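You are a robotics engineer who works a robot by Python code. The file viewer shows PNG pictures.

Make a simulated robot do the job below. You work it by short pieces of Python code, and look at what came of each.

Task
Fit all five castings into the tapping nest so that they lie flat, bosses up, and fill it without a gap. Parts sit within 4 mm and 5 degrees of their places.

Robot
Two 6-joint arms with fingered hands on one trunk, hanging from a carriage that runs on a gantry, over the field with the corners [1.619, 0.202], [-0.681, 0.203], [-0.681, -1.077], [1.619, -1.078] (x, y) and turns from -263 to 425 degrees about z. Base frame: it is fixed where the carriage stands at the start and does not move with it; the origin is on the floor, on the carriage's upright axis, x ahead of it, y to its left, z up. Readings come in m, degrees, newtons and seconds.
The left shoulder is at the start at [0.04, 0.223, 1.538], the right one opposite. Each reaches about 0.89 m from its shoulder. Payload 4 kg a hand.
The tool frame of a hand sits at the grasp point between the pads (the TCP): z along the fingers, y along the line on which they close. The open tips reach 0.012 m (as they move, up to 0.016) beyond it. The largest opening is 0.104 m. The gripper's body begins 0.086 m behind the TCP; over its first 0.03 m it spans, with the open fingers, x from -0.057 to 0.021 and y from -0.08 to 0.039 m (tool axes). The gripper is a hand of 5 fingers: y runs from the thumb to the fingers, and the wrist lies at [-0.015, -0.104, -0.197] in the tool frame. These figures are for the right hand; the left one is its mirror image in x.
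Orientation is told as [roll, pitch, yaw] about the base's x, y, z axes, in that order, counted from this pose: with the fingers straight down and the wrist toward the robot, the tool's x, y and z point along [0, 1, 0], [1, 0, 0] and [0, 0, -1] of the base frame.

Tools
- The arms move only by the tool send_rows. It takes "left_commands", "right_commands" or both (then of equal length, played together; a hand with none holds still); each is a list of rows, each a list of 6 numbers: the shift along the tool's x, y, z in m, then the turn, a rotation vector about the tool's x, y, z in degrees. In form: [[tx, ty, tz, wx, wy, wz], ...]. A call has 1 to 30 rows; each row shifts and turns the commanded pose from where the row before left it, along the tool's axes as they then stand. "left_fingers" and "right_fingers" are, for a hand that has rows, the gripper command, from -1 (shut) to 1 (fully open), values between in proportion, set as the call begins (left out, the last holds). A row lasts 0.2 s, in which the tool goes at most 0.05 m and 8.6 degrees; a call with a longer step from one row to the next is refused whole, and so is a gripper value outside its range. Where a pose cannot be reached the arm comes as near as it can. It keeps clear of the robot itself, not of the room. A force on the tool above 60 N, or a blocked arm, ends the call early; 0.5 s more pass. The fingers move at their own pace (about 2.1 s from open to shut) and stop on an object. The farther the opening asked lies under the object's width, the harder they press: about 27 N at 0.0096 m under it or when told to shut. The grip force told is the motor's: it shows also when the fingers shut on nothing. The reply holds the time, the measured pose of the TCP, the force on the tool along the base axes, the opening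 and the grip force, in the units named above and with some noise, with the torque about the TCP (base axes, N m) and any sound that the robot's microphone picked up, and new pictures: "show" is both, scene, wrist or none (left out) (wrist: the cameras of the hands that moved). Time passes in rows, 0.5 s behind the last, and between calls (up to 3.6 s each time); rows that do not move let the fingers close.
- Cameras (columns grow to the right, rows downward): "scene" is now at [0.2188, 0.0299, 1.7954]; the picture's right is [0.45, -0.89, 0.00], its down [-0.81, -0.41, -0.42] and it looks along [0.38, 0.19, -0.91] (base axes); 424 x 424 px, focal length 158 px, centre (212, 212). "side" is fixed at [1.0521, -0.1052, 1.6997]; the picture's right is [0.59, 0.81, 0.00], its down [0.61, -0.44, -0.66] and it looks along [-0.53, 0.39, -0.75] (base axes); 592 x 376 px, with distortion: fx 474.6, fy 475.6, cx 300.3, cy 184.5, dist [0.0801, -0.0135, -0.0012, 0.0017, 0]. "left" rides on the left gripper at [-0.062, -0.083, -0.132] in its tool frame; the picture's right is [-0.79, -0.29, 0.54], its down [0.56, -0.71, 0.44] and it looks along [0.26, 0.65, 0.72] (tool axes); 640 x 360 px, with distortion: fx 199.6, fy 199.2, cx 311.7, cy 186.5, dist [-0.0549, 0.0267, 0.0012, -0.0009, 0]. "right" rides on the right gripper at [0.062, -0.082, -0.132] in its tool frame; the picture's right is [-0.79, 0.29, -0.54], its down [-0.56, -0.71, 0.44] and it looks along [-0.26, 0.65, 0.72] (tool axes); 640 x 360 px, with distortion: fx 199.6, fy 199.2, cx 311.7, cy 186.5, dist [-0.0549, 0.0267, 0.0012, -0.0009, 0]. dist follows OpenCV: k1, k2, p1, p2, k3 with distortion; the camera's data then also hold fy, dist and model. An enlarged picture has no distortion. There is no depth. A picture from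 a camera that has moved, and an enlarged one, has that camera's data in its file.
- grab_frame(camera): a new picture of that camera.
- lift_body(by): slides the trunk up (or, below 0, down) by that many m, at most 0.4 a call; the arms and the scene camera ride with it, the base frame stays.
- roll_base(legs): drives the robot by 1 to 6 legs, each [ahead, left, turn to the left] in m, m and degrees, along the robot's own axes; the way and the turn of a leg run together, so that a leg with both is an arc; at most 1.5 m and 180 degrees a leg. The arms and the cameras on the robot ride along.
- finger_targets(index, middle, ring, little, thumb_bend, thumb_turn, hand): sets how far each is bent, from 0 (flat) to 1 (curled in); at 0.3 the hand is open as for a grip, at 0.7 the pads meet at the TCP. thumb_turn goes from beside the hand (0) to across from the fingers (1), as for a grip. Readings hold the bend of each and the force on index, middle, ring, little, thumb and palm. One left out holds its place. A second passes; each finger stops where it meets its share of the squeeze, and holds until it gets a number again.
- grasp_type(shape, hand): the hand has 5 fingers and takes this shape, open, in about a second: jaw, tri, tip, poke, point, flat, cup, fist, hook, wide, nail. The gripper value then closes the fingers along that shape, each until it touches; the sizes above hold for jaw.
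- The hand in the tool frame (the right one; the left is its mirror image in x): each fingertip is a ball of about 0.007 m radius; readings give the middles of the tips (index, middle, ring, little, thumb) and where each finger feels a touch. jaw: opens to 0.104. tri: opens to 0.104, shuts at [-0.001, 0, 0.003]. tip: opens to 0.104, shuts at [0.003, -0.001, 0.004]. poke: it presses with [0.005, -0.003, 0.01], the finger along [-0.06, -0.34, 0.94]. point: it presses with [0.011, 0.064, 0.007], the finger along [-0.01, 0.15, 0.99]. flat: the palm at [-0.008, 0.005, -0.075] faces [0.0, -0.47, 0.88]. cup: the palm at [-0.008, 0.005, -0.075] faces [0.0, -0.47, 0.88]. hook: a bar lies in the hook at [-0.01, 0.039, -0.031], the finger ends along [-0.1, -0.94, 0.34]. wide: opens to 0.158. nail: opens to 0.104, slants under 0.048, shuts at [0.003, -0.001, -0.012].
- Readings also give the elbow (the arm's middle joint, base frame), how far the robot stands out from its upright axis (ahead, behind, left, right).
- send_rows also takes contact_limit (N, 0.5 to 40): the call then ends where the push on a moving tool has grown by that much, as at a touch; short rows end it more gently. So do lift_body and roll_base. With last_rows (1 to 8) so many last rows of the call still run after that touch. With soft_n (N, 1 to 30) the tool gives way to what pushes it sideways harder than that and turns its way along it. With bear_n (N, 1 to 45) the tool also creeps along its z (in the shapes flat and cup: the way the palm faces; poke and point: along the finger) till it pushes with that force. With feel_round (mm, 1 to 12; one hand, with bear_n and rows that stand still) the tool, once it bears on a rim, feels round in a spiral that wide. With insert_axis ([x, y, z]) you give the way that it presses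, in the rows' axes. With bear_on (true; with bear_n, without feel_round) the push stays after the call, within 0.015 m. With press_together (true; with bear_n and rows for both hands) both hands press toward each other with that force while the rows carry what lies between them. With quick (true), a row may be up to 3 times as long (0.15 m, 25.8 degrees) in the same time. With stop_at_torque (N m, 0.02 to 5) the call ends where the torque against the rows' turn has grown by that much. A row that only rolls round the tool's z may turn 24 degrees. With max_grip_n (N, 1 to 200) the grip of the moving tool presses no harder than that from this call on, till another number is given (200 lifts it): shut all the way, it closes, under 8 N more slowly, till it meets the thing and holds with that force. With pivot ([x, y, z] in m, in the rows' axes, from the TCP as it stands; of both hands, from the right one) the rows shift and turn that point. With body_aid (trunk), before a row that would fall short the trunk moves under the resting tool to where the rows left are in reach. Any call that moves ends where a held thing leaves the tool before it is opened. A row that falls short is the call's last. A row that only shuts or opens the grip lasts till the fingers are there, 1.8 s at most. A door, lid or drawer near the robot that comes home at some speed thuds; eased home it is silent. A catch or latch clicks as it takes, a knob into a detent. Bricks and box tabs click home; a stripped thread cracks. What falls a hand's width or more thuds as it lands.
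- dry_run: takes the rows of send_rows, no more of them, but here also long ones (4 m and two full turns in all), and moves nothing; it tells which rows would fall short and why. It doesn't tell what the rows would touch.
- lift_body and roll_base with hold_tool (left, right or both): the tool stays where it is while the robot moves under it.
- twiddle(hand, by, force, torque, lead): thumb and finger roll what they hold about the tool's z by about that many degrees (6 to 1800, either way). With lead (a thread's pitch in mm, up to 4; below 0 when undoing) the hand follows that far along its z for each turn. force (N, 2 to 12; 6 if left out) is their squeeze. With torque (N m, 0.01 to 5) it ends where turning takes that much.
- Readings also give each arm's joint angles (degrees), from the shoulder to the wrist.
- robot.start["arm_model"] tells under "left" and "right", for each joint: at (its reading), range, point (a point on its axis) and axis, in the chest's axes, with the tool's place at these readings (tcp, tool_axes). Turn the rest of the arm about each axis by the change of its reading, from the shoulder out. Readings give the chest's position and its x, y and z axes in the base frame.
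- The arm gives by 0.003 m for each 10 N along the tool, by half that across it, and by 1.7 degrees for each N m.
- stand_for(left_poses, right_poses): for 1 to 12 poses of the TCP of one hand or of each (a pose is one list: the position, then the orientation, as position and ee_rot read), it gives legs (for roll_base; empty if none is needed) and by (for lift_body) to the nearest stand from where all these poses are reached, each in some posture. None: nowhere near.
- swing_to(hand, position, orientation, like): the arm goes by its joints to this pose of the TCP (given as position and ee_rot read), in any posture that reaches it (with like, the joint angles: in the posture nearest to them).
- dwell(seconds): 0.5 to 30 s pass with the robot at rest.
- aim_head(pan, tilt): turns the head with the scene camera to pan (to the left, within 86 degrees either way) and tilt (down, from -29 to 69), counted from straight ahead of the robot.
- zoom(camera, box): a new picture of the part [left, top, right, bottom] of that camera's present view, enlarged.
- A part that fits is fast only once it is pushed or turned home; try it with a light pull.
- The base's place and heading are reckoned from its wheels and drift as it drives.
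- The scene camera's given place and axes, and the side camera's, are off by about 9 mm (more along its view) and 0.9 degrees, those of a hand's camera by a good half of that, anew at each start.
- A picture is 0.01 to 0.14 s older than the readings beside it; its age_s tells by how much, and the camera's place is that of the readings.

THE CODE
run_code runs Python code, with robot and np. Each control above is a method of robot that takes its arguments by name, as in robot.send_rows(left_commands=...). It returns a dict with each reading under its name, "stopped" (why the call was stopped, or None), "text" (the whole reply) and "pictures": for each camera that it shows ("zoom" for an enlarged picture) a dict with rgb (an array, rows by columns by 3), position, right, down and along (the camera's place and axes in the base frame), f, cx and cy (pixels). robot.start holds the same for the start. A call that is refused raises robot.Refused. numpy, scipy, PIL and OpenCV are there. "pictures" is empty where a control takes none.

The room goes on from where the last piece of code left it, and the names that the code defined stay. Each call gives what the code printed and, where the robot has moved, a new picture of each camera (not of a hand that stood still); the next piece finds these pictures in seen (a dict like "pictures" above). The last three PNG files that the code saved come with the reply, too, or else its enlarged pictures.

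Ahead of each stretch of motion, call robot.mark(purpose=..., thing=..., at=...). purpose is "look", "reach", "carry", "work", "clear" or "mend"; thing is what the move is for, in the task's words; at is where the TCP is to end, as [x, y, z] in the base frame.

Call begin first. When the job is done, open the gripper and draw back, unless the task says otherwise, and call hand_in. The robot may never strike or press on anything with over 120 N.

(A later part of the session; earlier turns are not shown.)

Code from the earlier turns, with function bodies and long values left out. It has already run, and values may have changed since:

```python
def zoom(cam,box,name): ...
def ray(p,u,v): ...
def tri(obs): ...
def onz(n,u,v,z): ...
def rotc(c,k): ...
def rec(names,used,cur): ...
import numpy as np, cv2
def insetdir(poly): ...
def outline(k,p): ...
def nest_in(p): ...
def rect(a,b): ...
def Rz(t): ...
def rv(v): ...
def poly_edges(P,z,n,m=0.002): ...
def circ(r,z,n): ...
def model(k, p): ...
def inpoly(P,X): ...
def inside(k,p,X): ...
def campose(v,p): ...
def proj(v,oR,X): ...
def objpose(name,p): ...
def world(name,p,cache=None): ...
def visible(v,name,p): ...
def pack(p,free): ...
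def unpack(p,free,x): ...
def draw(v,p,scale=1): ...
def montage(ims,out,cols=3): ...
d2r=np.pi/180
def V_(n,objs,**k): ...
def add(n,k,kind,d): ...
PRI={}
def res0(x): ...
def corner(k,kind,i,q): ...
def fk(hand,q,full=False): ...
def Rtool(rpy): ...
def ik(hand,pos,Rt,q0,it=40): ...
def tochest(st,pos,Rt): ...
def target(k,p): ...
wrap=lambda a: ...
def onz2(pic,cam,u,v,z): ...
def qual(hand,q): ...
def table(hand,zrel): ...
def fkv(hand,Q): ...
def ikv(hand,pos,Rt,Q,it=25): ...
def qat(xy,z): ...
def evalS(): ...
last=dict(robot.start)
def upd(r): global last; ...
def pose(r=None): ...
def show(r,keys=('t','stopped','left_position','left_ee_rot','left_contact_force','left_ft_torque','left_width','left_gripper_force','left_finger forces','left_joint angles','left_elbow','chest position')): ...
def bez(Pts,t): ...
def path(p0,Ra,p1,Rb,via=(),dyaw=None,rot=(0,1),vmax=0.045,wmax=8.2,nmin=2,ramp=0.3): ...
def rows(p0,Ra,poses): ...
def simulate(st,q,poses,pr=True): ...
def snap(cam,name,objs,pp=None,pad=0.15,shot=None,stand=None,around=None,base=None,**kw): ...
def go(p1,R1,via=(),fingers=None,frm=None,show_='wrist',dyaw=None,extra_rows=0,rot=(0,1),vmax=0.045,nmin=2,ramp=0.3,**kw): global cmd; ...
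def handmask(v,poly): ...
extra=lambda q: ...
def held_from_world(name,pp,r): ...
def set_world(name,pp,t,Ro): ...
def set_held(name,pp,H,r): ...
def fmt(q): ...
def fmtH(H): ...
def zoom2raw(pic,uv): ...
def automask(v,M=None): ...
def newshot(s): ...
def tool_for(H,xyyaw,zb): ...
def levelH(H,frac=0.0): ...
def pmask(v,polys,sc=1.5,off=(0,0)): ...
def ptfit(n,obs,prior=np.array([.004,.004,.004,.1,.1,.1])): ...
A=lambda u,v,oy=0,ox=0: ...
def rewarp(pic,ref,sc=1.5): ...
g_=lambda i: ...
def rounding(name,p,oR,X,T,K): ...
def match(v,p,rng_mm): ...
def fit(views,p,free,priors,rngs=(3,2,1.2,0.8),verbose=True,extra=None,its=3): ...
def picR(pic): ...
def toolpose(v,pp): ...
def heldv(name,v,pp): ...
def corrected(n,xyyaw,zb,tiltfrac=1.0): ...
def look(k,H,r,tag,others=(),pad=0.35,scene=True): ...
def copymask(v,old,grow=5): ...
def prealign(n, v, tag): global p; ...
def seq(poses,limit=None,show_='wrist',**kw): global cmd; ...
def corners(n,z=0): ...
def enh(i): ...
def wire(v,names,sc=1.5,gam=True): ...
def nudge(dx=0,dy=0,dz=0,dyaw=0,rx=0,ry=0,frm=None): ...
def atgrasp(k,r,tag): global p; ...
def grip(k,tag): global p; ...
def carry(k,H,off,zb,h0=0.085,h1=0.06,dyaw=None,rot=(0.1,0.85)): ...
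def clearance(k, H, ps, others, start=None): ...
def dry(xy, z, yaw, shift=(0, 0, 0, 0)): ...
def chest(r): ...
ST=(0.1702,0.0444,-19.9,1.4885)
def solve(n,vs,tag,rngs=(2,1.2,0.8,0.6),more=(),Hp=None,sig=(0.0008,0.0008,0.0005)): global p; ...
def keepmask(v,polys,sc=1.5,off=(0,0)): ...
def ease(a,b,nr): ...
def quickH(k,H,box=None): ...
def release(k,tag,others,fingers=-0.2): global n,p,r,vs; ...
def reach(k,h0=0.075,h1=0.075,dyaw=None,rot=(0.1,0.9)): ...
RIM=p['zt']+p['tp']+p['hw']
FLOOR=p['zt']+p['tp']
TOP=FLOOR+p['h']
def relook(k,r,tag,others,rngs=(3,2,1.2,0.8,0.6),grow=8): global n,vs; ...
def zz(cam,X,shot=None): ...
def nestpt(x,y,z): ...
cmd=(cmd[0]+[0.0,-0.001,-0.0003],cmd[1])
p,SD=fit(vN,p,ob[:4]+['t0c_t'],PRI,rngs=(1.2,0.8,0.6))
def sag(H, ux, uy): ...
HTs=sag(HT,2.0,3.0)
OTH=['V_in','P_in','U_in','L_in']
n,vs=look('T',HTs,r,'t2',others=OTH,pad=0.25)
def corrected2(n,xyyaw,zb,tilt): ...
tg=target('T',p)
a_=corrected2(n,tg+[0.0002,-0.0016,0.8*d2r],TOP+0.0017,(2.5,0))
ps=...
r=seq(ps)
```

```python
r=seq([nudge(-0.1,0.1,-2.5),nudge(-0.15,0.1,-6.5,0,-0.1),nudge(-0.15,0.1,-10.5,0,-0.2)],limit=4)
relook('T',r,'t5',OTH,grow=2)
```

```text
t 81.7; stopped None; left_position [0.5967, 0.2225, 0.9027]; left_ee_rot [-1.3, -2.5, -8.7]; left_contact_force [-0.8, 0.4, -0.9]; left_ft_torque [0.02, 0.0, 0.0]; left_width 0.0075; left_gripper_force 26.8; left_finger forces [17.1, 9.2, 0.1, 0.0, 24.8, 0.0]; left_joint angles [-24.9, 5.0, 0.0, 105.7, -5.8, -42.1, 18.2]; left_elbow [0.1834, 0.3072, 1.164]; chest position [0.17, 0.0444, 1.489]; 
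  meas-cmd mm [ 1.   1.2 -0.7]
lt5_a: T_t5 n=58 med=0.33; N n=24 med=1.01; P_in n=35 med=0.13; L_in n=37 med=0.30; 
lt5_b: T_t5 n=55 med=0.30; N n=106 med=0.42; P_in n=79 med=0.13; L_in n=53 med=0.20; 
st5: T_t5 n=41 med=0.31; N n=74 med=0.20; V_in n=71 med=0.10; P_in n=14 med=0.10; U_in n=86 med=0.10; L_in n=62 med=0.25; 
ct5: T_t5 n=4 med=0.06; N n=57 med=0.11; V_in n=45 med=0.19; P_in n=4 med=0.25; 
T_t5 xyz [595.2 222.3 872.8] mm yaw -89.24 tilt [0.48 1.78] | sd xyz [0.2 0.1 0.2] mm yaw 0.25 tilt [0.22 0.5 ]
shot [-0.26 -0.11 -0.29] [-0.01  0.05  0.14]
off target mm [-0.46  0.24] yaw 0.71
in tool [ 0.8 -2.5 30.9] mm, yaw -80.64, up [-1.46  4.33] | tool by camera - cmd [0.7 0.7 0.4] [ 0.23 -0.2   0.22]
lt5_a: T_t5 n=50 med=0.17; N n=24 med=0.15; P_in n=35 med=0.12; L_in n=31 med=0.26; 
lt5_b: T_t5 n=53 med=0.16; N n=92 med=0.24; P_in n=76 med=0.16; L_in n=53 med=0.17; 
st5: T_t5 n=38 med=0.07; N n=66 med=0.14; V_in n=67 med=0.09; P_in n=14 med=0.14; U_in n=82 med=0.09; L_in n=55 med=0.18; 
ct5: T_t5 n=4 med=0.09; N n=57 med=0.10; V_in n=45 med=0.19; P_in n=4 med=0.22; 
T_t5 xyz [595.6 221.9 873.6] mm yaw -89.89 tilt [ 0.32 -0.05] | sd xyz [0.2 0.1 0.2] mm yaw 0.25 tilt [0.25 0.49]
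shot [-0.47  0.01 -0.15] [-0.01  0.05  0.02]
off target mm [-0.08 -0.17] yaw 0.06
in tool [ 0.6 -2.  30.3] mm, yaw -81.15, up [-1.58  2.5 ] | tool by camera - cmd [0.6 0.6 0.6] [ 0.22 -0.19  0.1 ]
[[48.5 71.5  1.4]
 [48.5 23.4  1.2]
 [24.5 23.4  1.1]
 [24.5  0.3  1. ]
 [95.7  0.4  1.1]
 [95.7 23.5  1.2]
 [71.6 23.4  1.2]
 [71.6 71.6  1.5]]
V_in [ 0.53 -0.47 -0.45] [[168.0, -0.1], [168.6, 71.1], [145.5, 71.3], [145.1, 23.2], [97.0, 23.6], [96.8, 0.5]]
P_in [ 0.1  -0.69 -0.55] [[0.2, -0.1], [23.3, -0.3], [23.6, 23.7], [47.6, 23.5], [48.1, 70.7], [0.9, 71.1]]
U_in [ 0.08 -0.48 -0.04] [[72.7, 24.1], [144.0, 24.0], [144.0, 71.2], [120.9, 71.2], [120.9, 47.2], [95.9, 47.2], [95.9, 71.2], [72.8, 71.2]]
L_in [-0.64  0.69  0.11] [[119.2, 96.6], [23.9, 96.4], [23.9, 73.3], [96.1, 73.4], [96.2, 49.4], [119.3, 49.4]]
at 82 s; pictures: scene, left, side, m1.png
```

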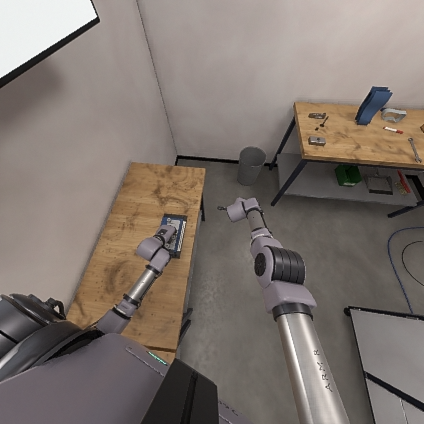

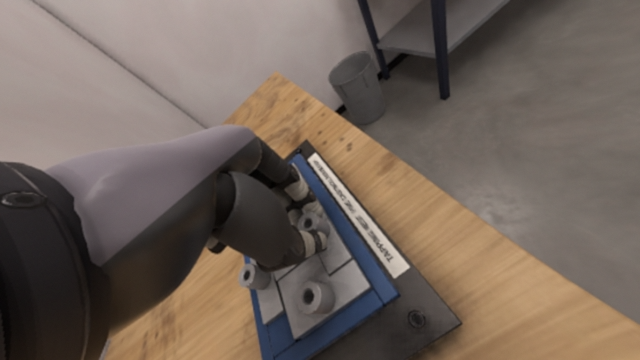

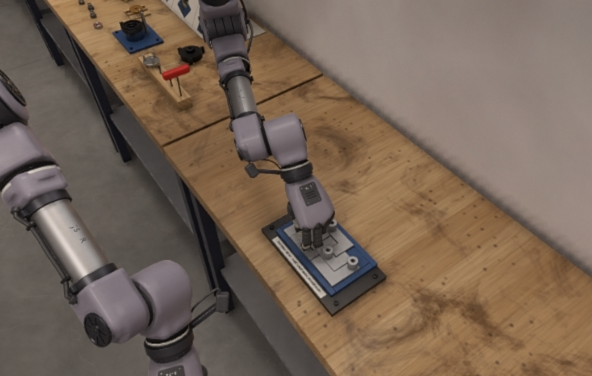

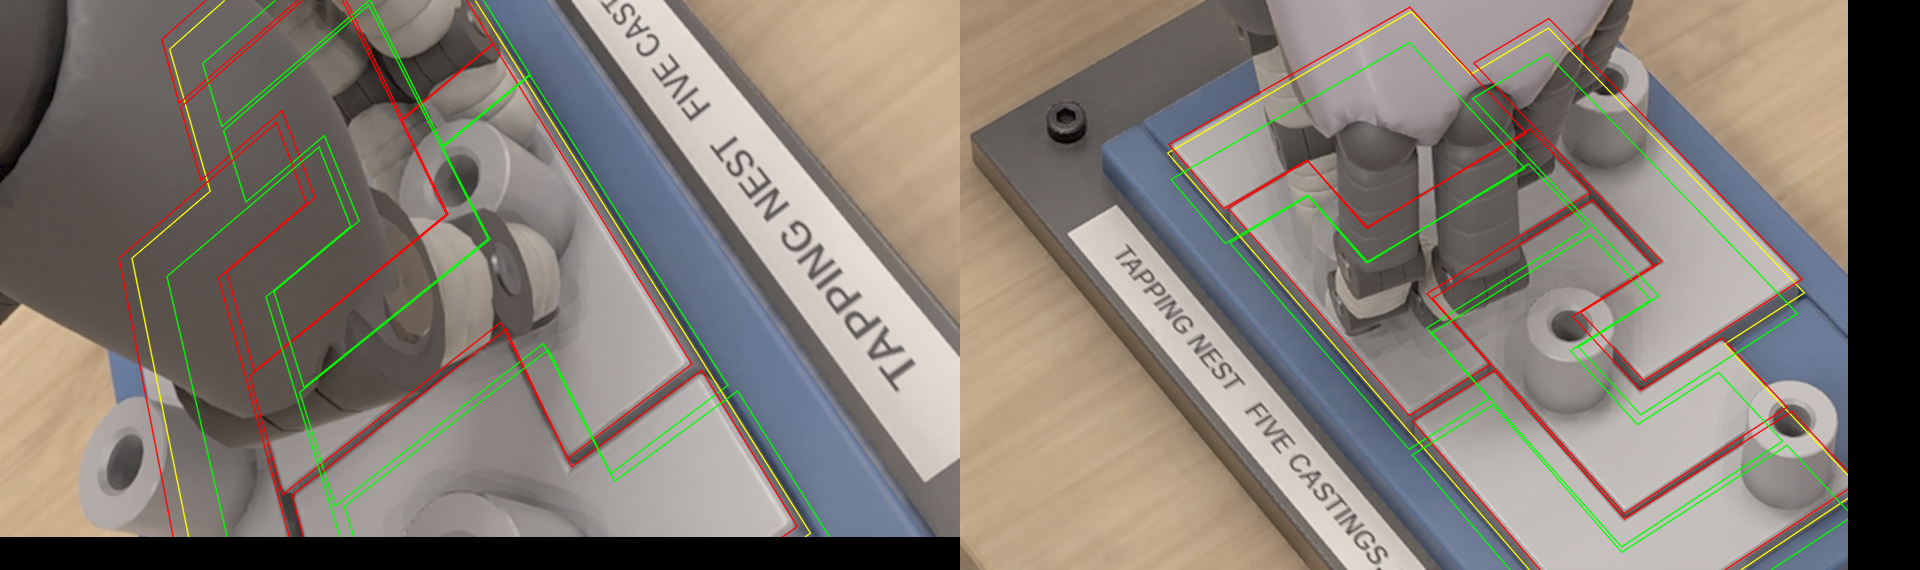

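```python
r=seq([nudge(0,0,-1.3)],show_='none')
robot.mark(purpose='clear',thing='T-shaped casting',at=[0.47,0.36,1.03])
r=upd(robot.send_rows(left_commands=[[0]*6],left_fingers=-0.48,show='none'));show(r);print(r['left_fingertips'])
assert max(r['left_finger forces'])<3 and r['left_width']>0.022
r=seq([nudge(0,0,8),nudge(0,0,28),nudge(-3,2,55)],show_='none')
g=np.array([0.47,0.36,1.03]);R=Rtool([0,0,-10]);ps=path(*cmd,g,R,via=[cmd[0]+[-0.02,0.02,0.06]],ramp=0.4)
simulate(ST,np.array(last['left_joint angles']),ps);t=robot.dry_run(left_commands=rows(*cmd,ps))['text'];print(t)
if t.startswith('every'): r=seq(ps,left_fingers=1)
```

```text
t 82.3; stopped None; left_position [0.5971, 0.2229, 0.9016]; left_ee_rot [-1.3, -2.5, -8.7]; left_contact_force [0.0, -0.7, -0.7]; left_ft_torque [0.0, 0.02, 0.0]; left_width 0.0075; left_gripper_force 26.8; left_finger forces [17.9, 8.5, 0.0, 0.0, 25.0, 0.0]; left_joint angles [-24.9, 5.1, 0.0, 105.4, -5.8, -41.9, 18.3]; left_elbow [0.1821, 0.3099, 1.1642]; chest position [0.1701, 0.0443, 1.489]; 
  meas-cmd mm [ 1.4  1.6 -0.5]
t 84.0; stopped None; left_position [0.5971, 0.2229, 0.9017]; left_ee_rot [-1.2, -2.5, -8.6]; left_contact_force [-0.2, -0.1, -0.6]; left_ft_torque [-0.05, -0.01, 0.01]; left_width 0.0299; left_gripper_force 0.0; left_finger forces [0.0, 0.1, 0.0, 0.0, 0.0, 0.1]; left_joint angles [-24.9, 5.1, 0.0, 105.4, -5.8, -41.9, 18.3]; left_elbow [0.1821, 0.3099, 1.1642]; chest position [0.1701, 0.0444, 1.489]; 
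[[-0.0072, 0.0212, 0.004], [0.01, 0.0203, 0.0032], [0.0264, -0.0073, -0.0558], [0.0425, -0.0093, -0.0617], [-0.0002, -0.0219, 0.0029]]
t 85.1; stopped None; left_position [0.5924, 0.2251, 0.9583]; left_ee_rot [-1.2, -2.5, -8.6]; left_contact_force [-0.4, 0.0, 0.0]; left_ft_torque [0.0, 0.0, -0.03]; left_width 0.0299; left_gripper_force 0.0; left_finger forces [0.0, 0.0, 0.1, 0.1, 0.0, 0.0]; left_joint angles [-27.4, 6.8, 0.0, 117.2, -4.3, -51.3, 18.4]; left_elbow [0.1719, 0.3232, 1.1744]; chest position [0.1701, 0.0444, 1.489]; 
  meas-cmd mm [-0.3  1.8  1.2]
sigma 0.000 margin 0 maxy 0.570 maxstep 30 [-66.  59.   0. 131. -44. -43. 102.] elbow [0.24 0.57 1.39]
left hand would fall short: row 6, 7 (row 6: joint 1 at its end (1 is at the shoulder); short by 0.025 m and 0.0 degrees; the last pose is in reach with the trunk moved by 0.05 m; with body_aid the robot looks for a place from which the rows are in reach)
left fingertips at the last pose, as now bent (base frame): [[0.49, 0.35, 1.026], [0.493, 0.367, 1.027], [0.468, 0.388, 1.086], [0.468, 0.404, 1.092], [0.449, 0.365, 1.027]]
at 85 s; pictures: scene, left, side
```

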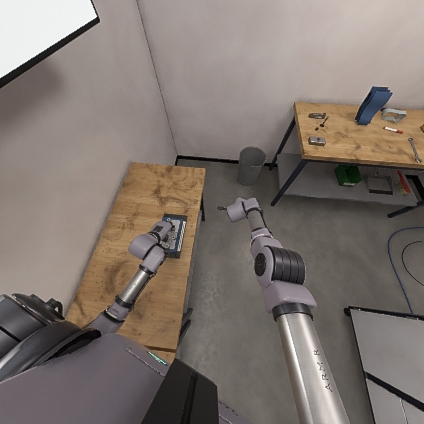

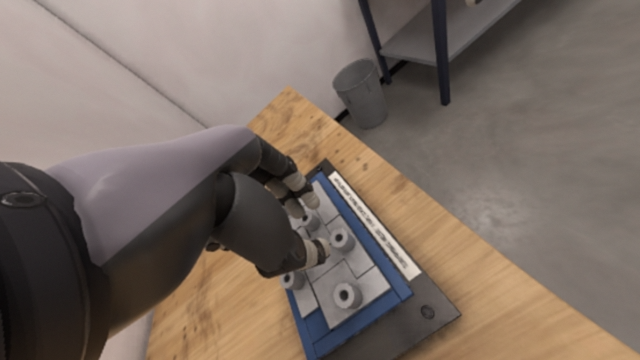

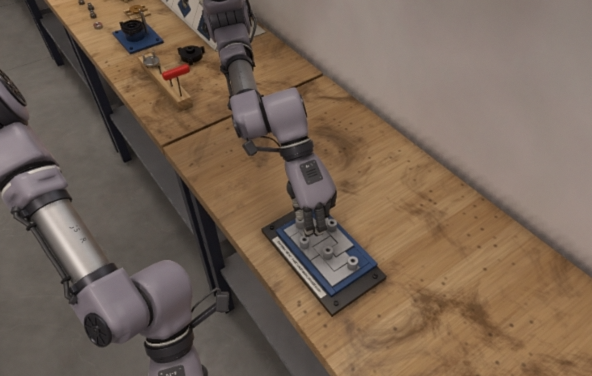

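```python
g=np.array([0.68,0.42,1.03]);R=Rtool([0,0,-8]);ps=path(*cmd,g,R,via=[cmd[0]+[0.015,0.03,0.06]],ramp=0.4)
simulate(ST,np.array(last['left_joint angles']),ps);t=robot.dry_run(left_commands=rows(*cmd,ps))['text'];print(t);assert t.startswith('every')
robot.mark(purpose='clear',thing='T-shaped casting',at=[float(a) for a in g])
r=seq(ps,left_fingers=1)
p['T_in']=target('T',p);ALL=OTH+['T_in'];ob=ALL+['N'];newshot('fc');PRI['fc_r']=(0,0.03*d2r)
vF=[snap('side','sf_V',ob,around=['V_in','U_in'],pad=0.05),snap('side','sf_P',ob,around=['P_in','L_in','T_in'],pad=0.03),snap('scene','cf_N',ob,around=['N'],shot='fc',pad=0)]
p,SD=fit(vF,p,ALL+['fc_t'],PRI,rngs=(1.5,1.0,0.7))
q=dict(p);names=[]
for o in ALL: set_world(o[0]+'_f',q,*objpose(o,p));names.append(o[0]+'_f')
v6=[dict(v,objs=names+['N']) for v in vF]
q,SD=fit(v6,q,names+['fc_t'],{**PRI,**{a:(q[a].copy(),np.array([.003,.003,.003,.1,.1,.1])) for a in names}},rngs=(1.5,1.0,0.7),verbose=False)
for a in names:
    tg=target(a[0],q);print(a[0],'off mm',((q[a][:2]-tg[:2])*1000).round(2),'yaw',round(wrap((q[a][3]-tg[2])/d2r),2),'above floor mm',round((q[a][2]-FLOOR)*1000,2),'tilt',(q[a][4:]/d2r).round(2))
fin=snap('side','sf_all',ob,around=['N'],pad=0.02)
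montage([cv2.resize(v['pic']['rgb'],None,fx=1.5,fy=1.5,interpolation=cv2.INTER_CUBIC) for v in vF+[fin]],'m1.png',2)
```

```text
sigma 0.000 margin 13 maxy 0.569 maxstep 19 [-53.  80.   0. 105.  -3. -23.  92.] elbow [0.37 0.57 1.43]
every row is in reach
left fingertips at the last pose, as now bent (base frame): [[0.7, 0.411, 1.026], [0.702, 0.428, 1.027], [0.677, 0.448, 1.086], [0.676, 0.464, 1.093], [0.659, 0.424, 1.027]]
t 86.9; stopped None; left_position [0.676, 0.412, 1.0279]; left_ee_rot [0.0, 0.0, -8.1]; left_contact_force [0.1, 1.1, -0.4]; left_ft_torque [0.03, 0.0, 0.0]; left_width 0.0965; left_gripper_force 0.1; left_finger forces [0.1, 0.0, 0.0, 0.1, 0.0, 0.0]; left_joint angles [-53.0, 78.7, 0.0, 107.0, -1.9, -24.1, 90.0]; left_elbow [0.3613, 0.5702, 1.4253]; chest position [0.1702, 0.0444, 1.4889]; 
  meas-cmd mm [-4.  -8.  -2.1]
sf_V: V_in n=77 med=0.12; P_in n=23 med=0.19; U_in n=89 med=0.14; L_in n=30 med=0.16; T_in n=92 med=0.12; N n=73 med=0.21; 
sf_P: V_in n=58 med=0.07; P_in n=78 med=0.16; U_in n=87 med=0.10; L_in n=77 med=0.13; T_in n=96 med=0.10; N n=63 med=0.11; 
cf_N: V_in n=81 med=0.17; P_in n=88 med=0.33; U_in n=98 med=0.25; L_in n=82 med=0.11; T_in n=102 med=0.30; N n=189 med=0.23; 
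V off mm [ 0.36 -0.45] yaw -0.3 above floor mm -0.22 tilt [-0.08  0.35]
P off mm [-0.19 -0.21] yaw 0.04 above floor mm -0.4 tilt [-0.08  0.1 ]
U off mm [-0.13 -0.3 ] yaw 0.08 above floor mm -0.47 tilt [0.   0.12]
L off mm [-0.78  0.71] yaw 0.14 above floor mm -0.13 tilt [-0.31  0.25]
T off mm [-0.38  0.22] yaw -0.06 above floor mm -0.23 tilt [ 0.08 -0.18]
at 92 s; pictures: scene, left, side, m1.png
```

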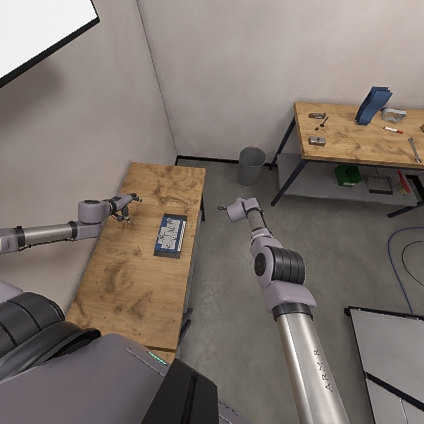

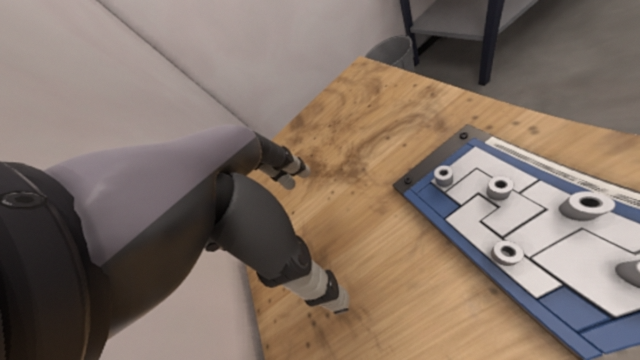

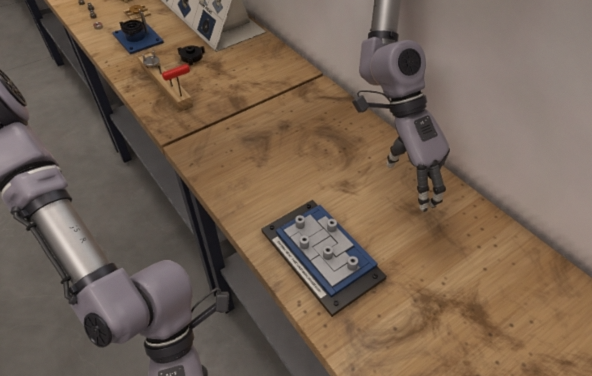

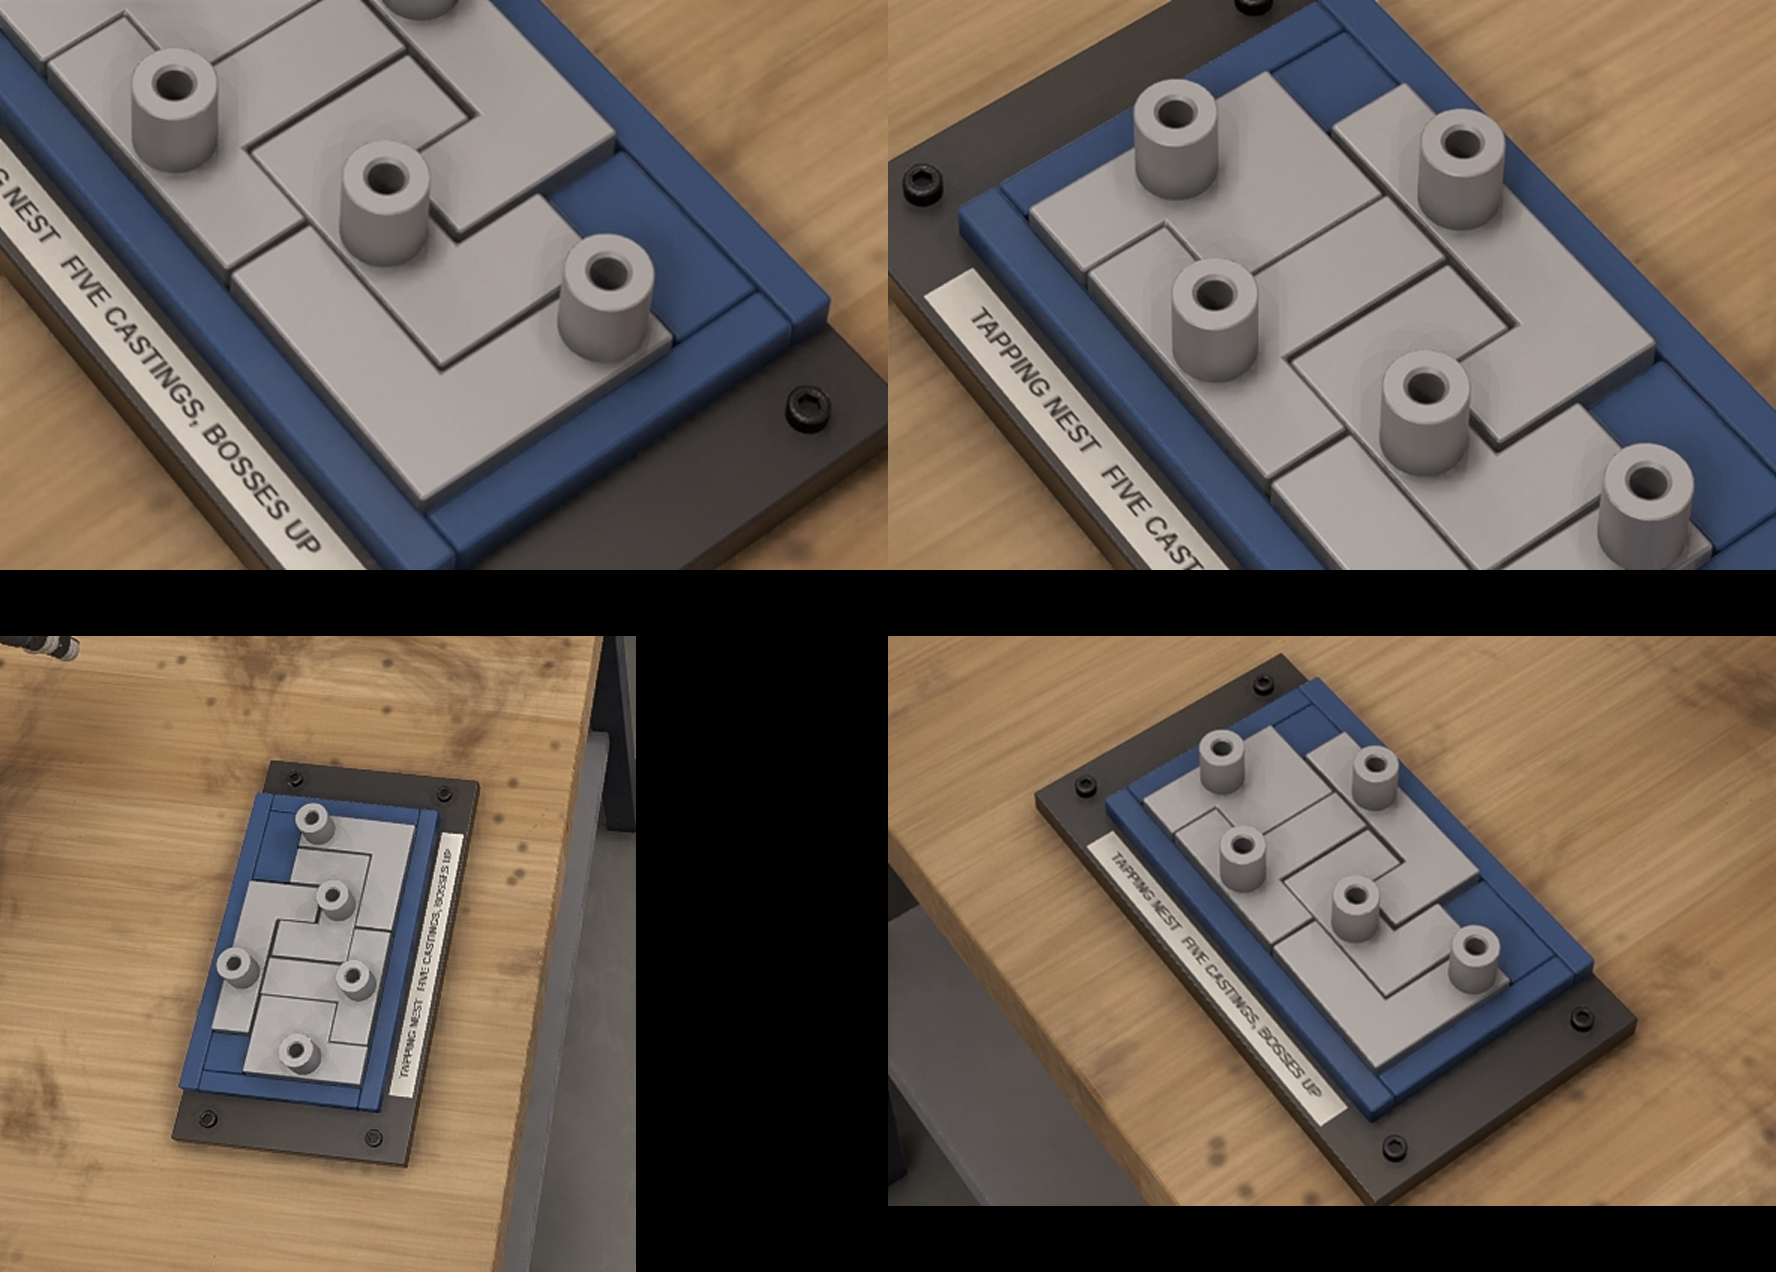

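```python
print(r['text'])
g_=robot.grab_frame(camera='scene');print({k:v for k,v in g_.items() if k not in('pictures',)})
q_=np.array(r['left_joint angles']);x,R,P,A_=fk('left',q_,True);W=P@Rz(ST[2]*d2r).T+[ST[0],ST[1],ST[3]];print(W,A_@Rz(ST[2]*d2r).T)
zoom('scene',[0,160,140,300],'z_el')
```

```text
t: 86.9
left_position: [0.676, 0.412, 1.0279]
left_ee_rot: [0.0, 0.0, -8.1]
left_contact_force: [0.1, 1.1, -0.4]
left_ft_torque: [0.03, 0.0, 0.0]
left_width: 0.0965
left_gripper_force: 0.1
left_shape: tri
left_bend: [0.3, 0.3, 0.95, 0.96, 0.34, 0.98]
left_finger forces: [0.1, 0.0, 0.0, 0.1, 0.0, 0.0]
left_fingertips: [[-0.0107, 0.0582, 0.0029], [0.0099, 0.0586, 0.0042], [0.0264, -0.0073, -0.0558], [0.0424, -0.0106, -0.0618], [-0.0003, -0.06, 0.0007]]
left_joint angles: [-53.0, 78.7, 0.0, 107.0, -1.9, -24.1, 90.0]
left_elbow: [0.3613, 0.5702, 1.4253]
left hand out of reach, approached as far as the arm can: row 7 (row 7: the arm can't take that pose from this posture; short by 0.009 m and 0.0 degrees)
right_position: [0.7765, -0.102, 0.9307]
right_ee_rot: [0.0, 0.0, -20.0]
right_contact_force: [-0.1, 0.5, -0.2]
right_ft_torque: [0.04, -0.01, -0.01]
right_width: 0.1037
right_gripper_force: 0.0
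right_shape: jaw
right_bend: [0.3, 0.3, 0.3, 0.3, 0.3, 0.98]
right_finger forces: [0.0, 0.1, 0.0, 0.1, 0.1, 0.0]
right_fingertips: [[0.0116, 0.0575, 0.0031], [-0.0099, 0.059, 0.0044], [-0.0307, 0.0593, 0.0], [-0.0551, 0.0548, -0.0182], [0.0001, -0.0591, 0.0025]]
right_joint angles: [55.7, -21.0, 0.0, 2.5, 136.6, 29.6, -133.5]
right_elbow: [0.4407, -0.1583, 1.328]
left joints allow a turn about the tool's z of: [0.0, -100.0]
trunk travel left (down, up): [-0.661, 0.139]
robot x, y, heading: [0.171, 0.0455, -20.0]
stands out: [0.696, 0.094, 0.629, 0.295]
chest position: [0.1702, 0.0444, 1.4889]
chest axes: [[0.9402, -0.3405, 0.0001], [0.3405, 0.9402, 0.0001], [-0.0001, -0.0001, 1.0]]
head pan, tilt: [27.0, 65.0]
{'stopped': None, 'text': 'taken', 'taken': ''}
[[0.2597 0.174  1.4885]
 [0.2837 0.2405 1.4885]
 [0.303  0.3412 1.4763]
 [0.3651 0.5699 1.4237]
 [0.4236 0.5487 1.3412]
 [0.5753 0.4408 1.2257]
 [0.6081 0.4361 1.1817]] [[-0.3404 -0.9403  0.    ]
 [ 0.5659 -0.2049 -0.7986]
 [ 0.      0.      0.    ]
 [-0.803   0.0823 -0.5902]
 [-0.4866  0.4811  0.7292]
 [-0.7912  0.1111 -0.6013]
 [-0.5954  0.084   0.7989]]
z_el {'position': array([ 0.3855, -0.0022,  1.7454]), 'right': array([ 0.1231, -0.9924,  0.    ]), 'down': array([-0.8997, -0.1116, -0.4219]), 'along': array([ 0.4187,  0.0519, -0.9066]), 'f': 479.1, 'cx': 642.1, 'cy': 157.5, 'age_s': 0.017, 'rgb': (424, 424, 3)}
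at 94 s; pictures: z_el.png
```

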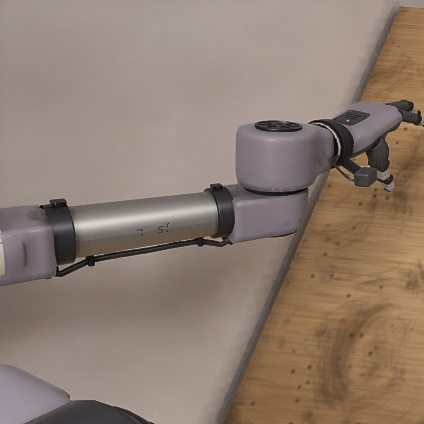

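```python
print(cmd)
print({k:v for k,v in last.items() if k not in ('pictures','text')})
from PIL import Image
for c in ('side','scene'):
    r=robot.grab_frame(camera=c)
    Image.fromarray(r['pictures'][c]['rgb']).resize((r['pictures'][c]['rgb'].shape[1]*2,r['pictures'][c]['rgb'].shape[0]*2)).save(f'fin_{c}.png')
print(r['text'])
```

```text
(array([0.68, 0.42, 1.03]), array([[ 0.1392,  0.9903, -0.    ],
       [ 0.9903, -0.1392,  0.    ],
       [-0.    ,  0.    , -1.    ]]))
{'stopped': None, 't': 86.9, 'left_position': [0.676, 0.412, 1.0279], 'left_ee_rot': [0.0, 0.0, -8.1], 'left_contact_force': [0.1, 1.1, -0.4], 'left_ft_torque': [0.03, 0.0, 0.0], 'left_width': 0.0965, 'left_gripper_force': 0.1, 'left_shape': 'tri', 'left_bend': [0.3, 0.3, 0.95, 0.96, 0.34, 0.98], 'left_finger forces': [0.1, 0.0, 0.0, 0.1, 0.0, 0.0], 'left_fingertips': [[-0.0107, 0.0582, 0.0029], [0.0099, 0.0586, 0.0042], [0.0264, -0.0073, -0.0558], [0.0424, -0.0106, -0.0618], [-0.0003, -0.06, 0.0007]], 'left_joint angles': [-53.0, 78.7, 0.0, 107.0, -1.9, -24.1, 90.0], 'left_elbow': [0.3613, 0.5702, 1.4253], 'right_position': [0.7765, -0.102, 0.9307], 'right_ee_rot': [0.0, 0.0, -20.0], 'right_contact_force': [-0.1, 0.5, -0.2], 'right_ft_torque': [0.04, -0.01, -0.01], 'right_width': 0.1037, 'right_gripper_force': 0.0, 'right_shape': 'jaw', 'right_bend': [0.3, 0.3, 0.3, 0.3, 0.3, 0.98], 'right_finger forces': [0.0, 0.1, 0.0, 0.1, 0.1, 0.0], 'right_fingertips': [[0.0116, 0.0575, 0.0031], [-0.0099, 0.059, 0.0044], [-0.0307, 0.0593, 0.0], [-0.0551, 0.0548, -0.0182], [0.0001, -0.0591, 0.0025]], 'right_joint angles': [55.7, -21.0, 0.0, 2.5, 136.6, 29.6, -133.5], 'right_elbow': [0.4407, -0.1583, 1.328], 'trunk travel left (down, up)': [-0.661, 0.139], 'robot x, y, heading': [0.171, 0.0455, -20.0], 'stands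 out': [0.696, 0.094, 0.629, 0.295], 'chest position': [0.1702, 0.0444, 1.4889], 'chest axes': [[0.9402, -0.3405, 0.0001], [0.3405, 0.9402, 0.0001], [-0.0001, -0.0001, 1.0]], 'head pan, tilt': [27.0, 65.0], 'arm_model': {'left': {'at': [-25.61, 60.33, 0.0, 109.87, 37.75, -40.74, 26.91], 'range': [[-66.0, 170.0], [-23.0, 147.0], [0.0, 0.0], [2.0, 144.0], [-164.0, 164.0], [-115.0, 115.0], [-172.0, 172.0]], 'point': [[0.04, 0.1523, 0.0], [0.04, 0.223, 0.0], [0.0179, 0.3127, -0.0461], [-0.0063, 0.522, -0.1667], [0.0879, 0.5175, -0.209], [0.3039, 0.5113, -0.2455], [0.337, 0.5113, -0.2894]], 'axis': [[0.0, -1.0, 0.0], [0.9018, 0.0, -0.4322], [0.0, 0.0, 0.0], [-0.3755, -0.495, -0.7835], [-0.9208, 0.2954, 0.2547], [-0.3614, -0.8917, -0.2725], [-0.6019, -0.0001, 0.7985]], 'slides': [False, False, False, False, False, False, False], 'tcp': [0.4083, 0.4963, -0.4427], 'tool_axes': [[0.0, 1.0, 0.0001], [1.0, 0.0, 0.0001], [0.0001, 0.0001, -1.0]]}, 'right': {'at': [55.81, -20.99, 0.0, 2.29, 136.47, 29.57, -133.38], 'range': [[-66.0, 170.0], [-23.0, 147.0], [0.0, 0.0], [2.0, 144.0], [-164.0, 164.0], [-115.0, 115.0], [-172.0, 172.0]], 'point': [[0.04, -0.1524, 0.0], [0.04, -0.223, 0.0], [0.1197, -0.186, -0.0541], [0.3228, -0.0997, -0.1555], [0.3852, -0.0639, -0.2297], [0.5157, 0.0543, -0.3603], [0.5487, 0.0542, -0.4042]], 'axis': [[0.0, -1.0, 0.0], [-0.562, 0.0, -0.8271], [0.0, 0.0, 0.0], [0.2963, -0.9336, -0.2013], [0.7941, 0.358, -0.4912], [-0.5803, 0.6868, -0.4377], [0.6015, -0.0008, -0.7989]], 'slides': [False, False, False, False, False, False, False], 'tcp': [0.62, 0.0691, -0.5576], 'tool_axes': [[0.0005, 1.0, -0.0007], [1.0, -0.0005, -0.0004], [-0.0004, -0.0007, -1.0]]}}, "left joints allow a turn about the tool's z of": [0.0, -100.0], 'left_touch': [[-0.0045, 0.006, 0.004], [0.0089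, 0.0038, 0.0031], None, None, [-0.0004, -0.0126, 0.0025]], 'left_mean force': [0.1, 0.15, 0.08], 'right_mean force': [0.13, 0.09, -0.07], 'left hand out of reach, approached as far as the arm can': "row 7 (row 7: the arm can't take that pose from this posture; short by 0.009 m and 0.0 degrees)"}
taken
at 97 s; pictures: fin_side.png, fin_scene.png
```

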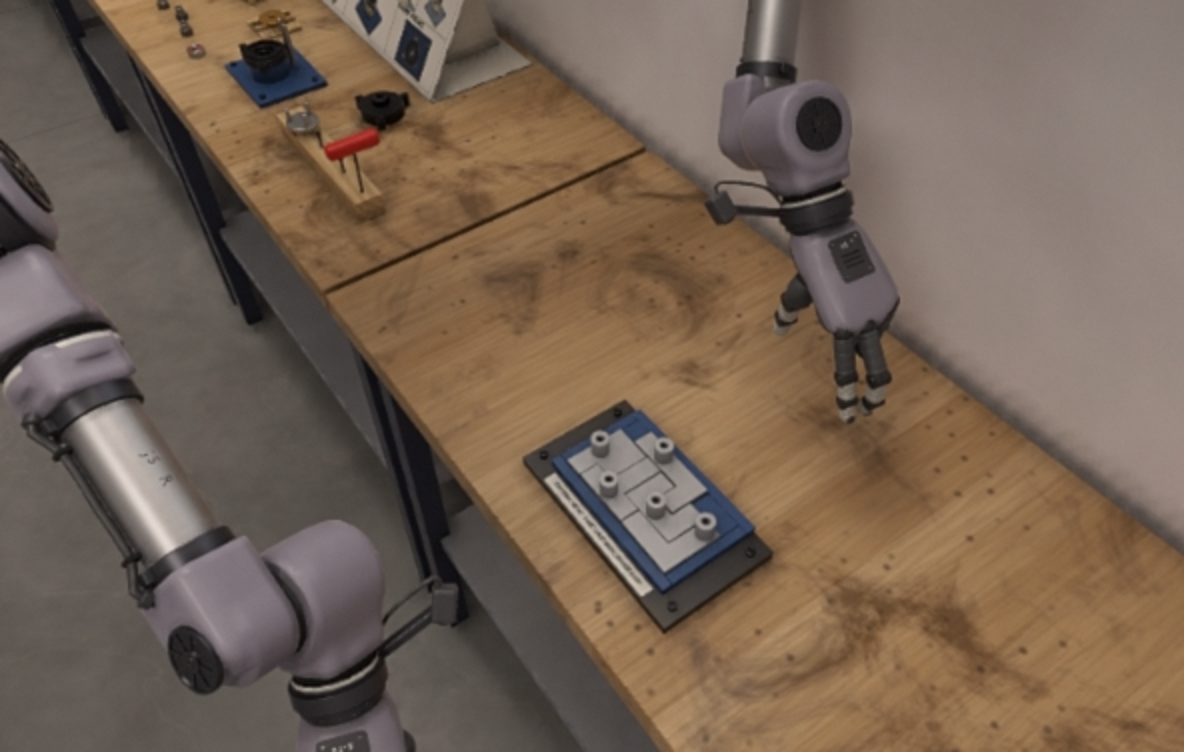

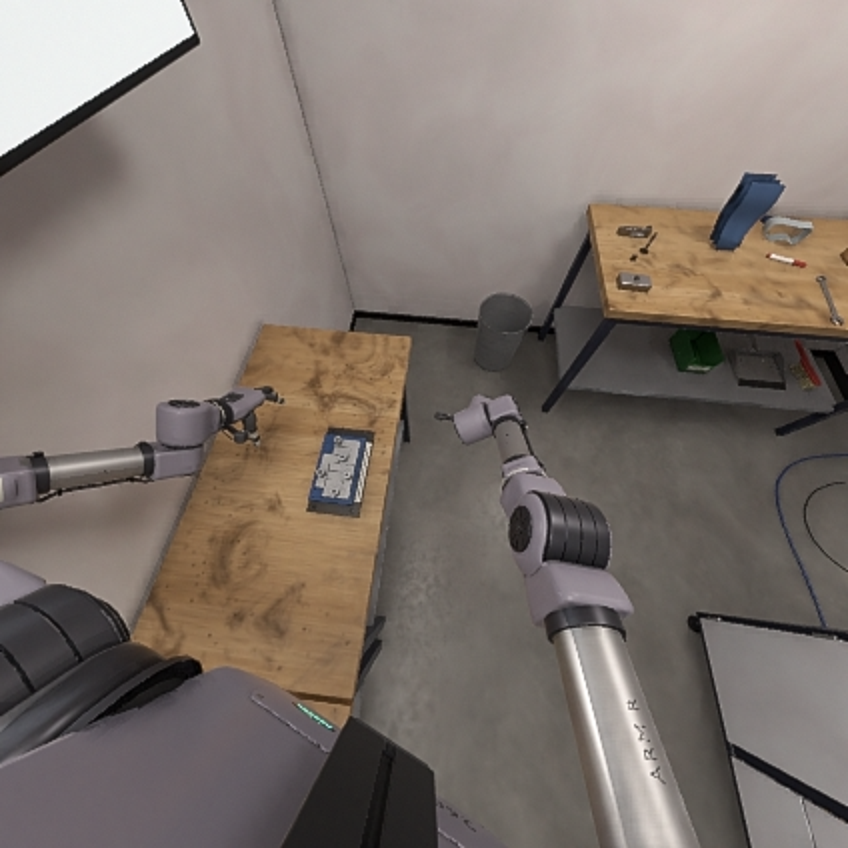

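```python
r=robot.zoom(camera='side',box=[255,190,395,320])
Image.fromarray(r['pictures']['zoom']['rgb']).save('fin_nest.png')
r=robot.zoom(camera='scene',box=[0,170,140,310])
Image.fromarray(r['pictures']['zoom']['rgb']).save('fin_arm.png')
q=np.array(last['left_joint angles'])
print(qual('left',q))
P=fk('left',q,True)[2]; W=P@Rz(ST[2]*d2r).T+[ST[0],ST[1],ST[3]]; print(W.round(3))
p0,R0=pose()[:2]
for g,yw in (((0.72,0.40,1.0),0),((0.75,0.40,1.0),0),((0.70,0.38,1.0),5),((0.76,0.38,1.02),5),((0.72,0.36,1.02),0)):
    ps=path(p0,R0,np.array(g),Rtool([0,0,yw])); print(g,yw,len(ps),end=' '); simulate(ST,q,ps)
```

```text
(np.float64(0.0008983239398039752), np.float64(13.0))
[[0.26  0.174 1.488]
 [0.284 0.24  1.488]
 [0.303 0.341 1.476]
 [0.365 0.57  1.424]
 [0.424 0.549 1.341]
 [0.575 0.441 1.226]
 [0.608 0.436 1.182]]
(0.72, 0.4, 1.0) 0 3 sigma 0.032 margin 26 maxy 0.557 maxstep 33 [-23.  50.   0. 103.  27. -42.  33.] elbow [0.32 0.51 1.27]
(0.75, 0.4, 1.0) 0 4 sigma 0.029 margin 26 maxy 0.559 maxstep 31 [-15.  47.   0.  98.  31. -46.  25.] elbow [0.34 0.49 1.25]
(0.7, 0.38, 1.0) 5 3 sigma 0.032 margin 26 maxy 0.556 maxstep 31 [-25.  46.   0. 107.  18. -47.  41.] elbow [0.3  0.5  1.26]
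(0.76, 0.38, 1.02) 5 5 sigma 0.022 margin 23 maxy 0.563 maxstep 25 [-12.  44.   0. 101.  25. -53.  31.] elbow [0.35 0.47 1.24]
(0.72, 0.36, 1.02) 0 4 sigma 0.025 margin 24 maxy 0.561 maxstep 28 [-20.  46.   0. 109.  24. -51.  33.] elbow [0.32 0.49 1.25]
at 99 s; pictures: fin_nest.png, fin_arm.png
```

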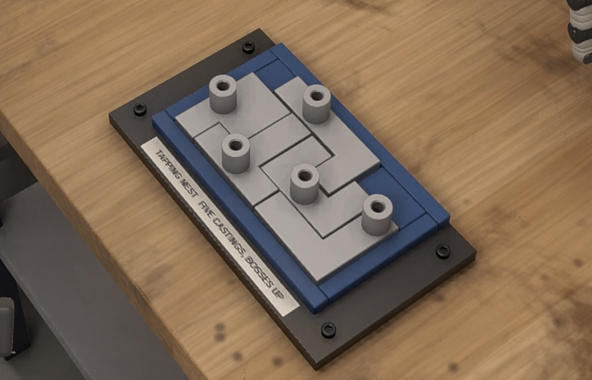

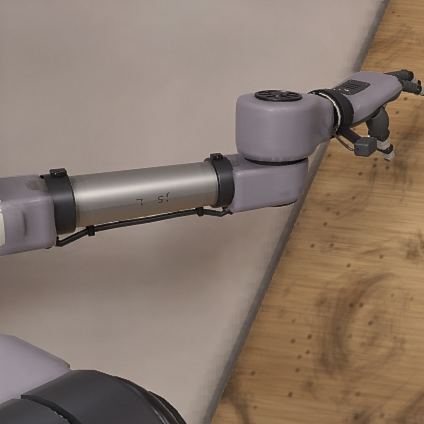

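Request:
hand_in()

```text
Handed in.
```

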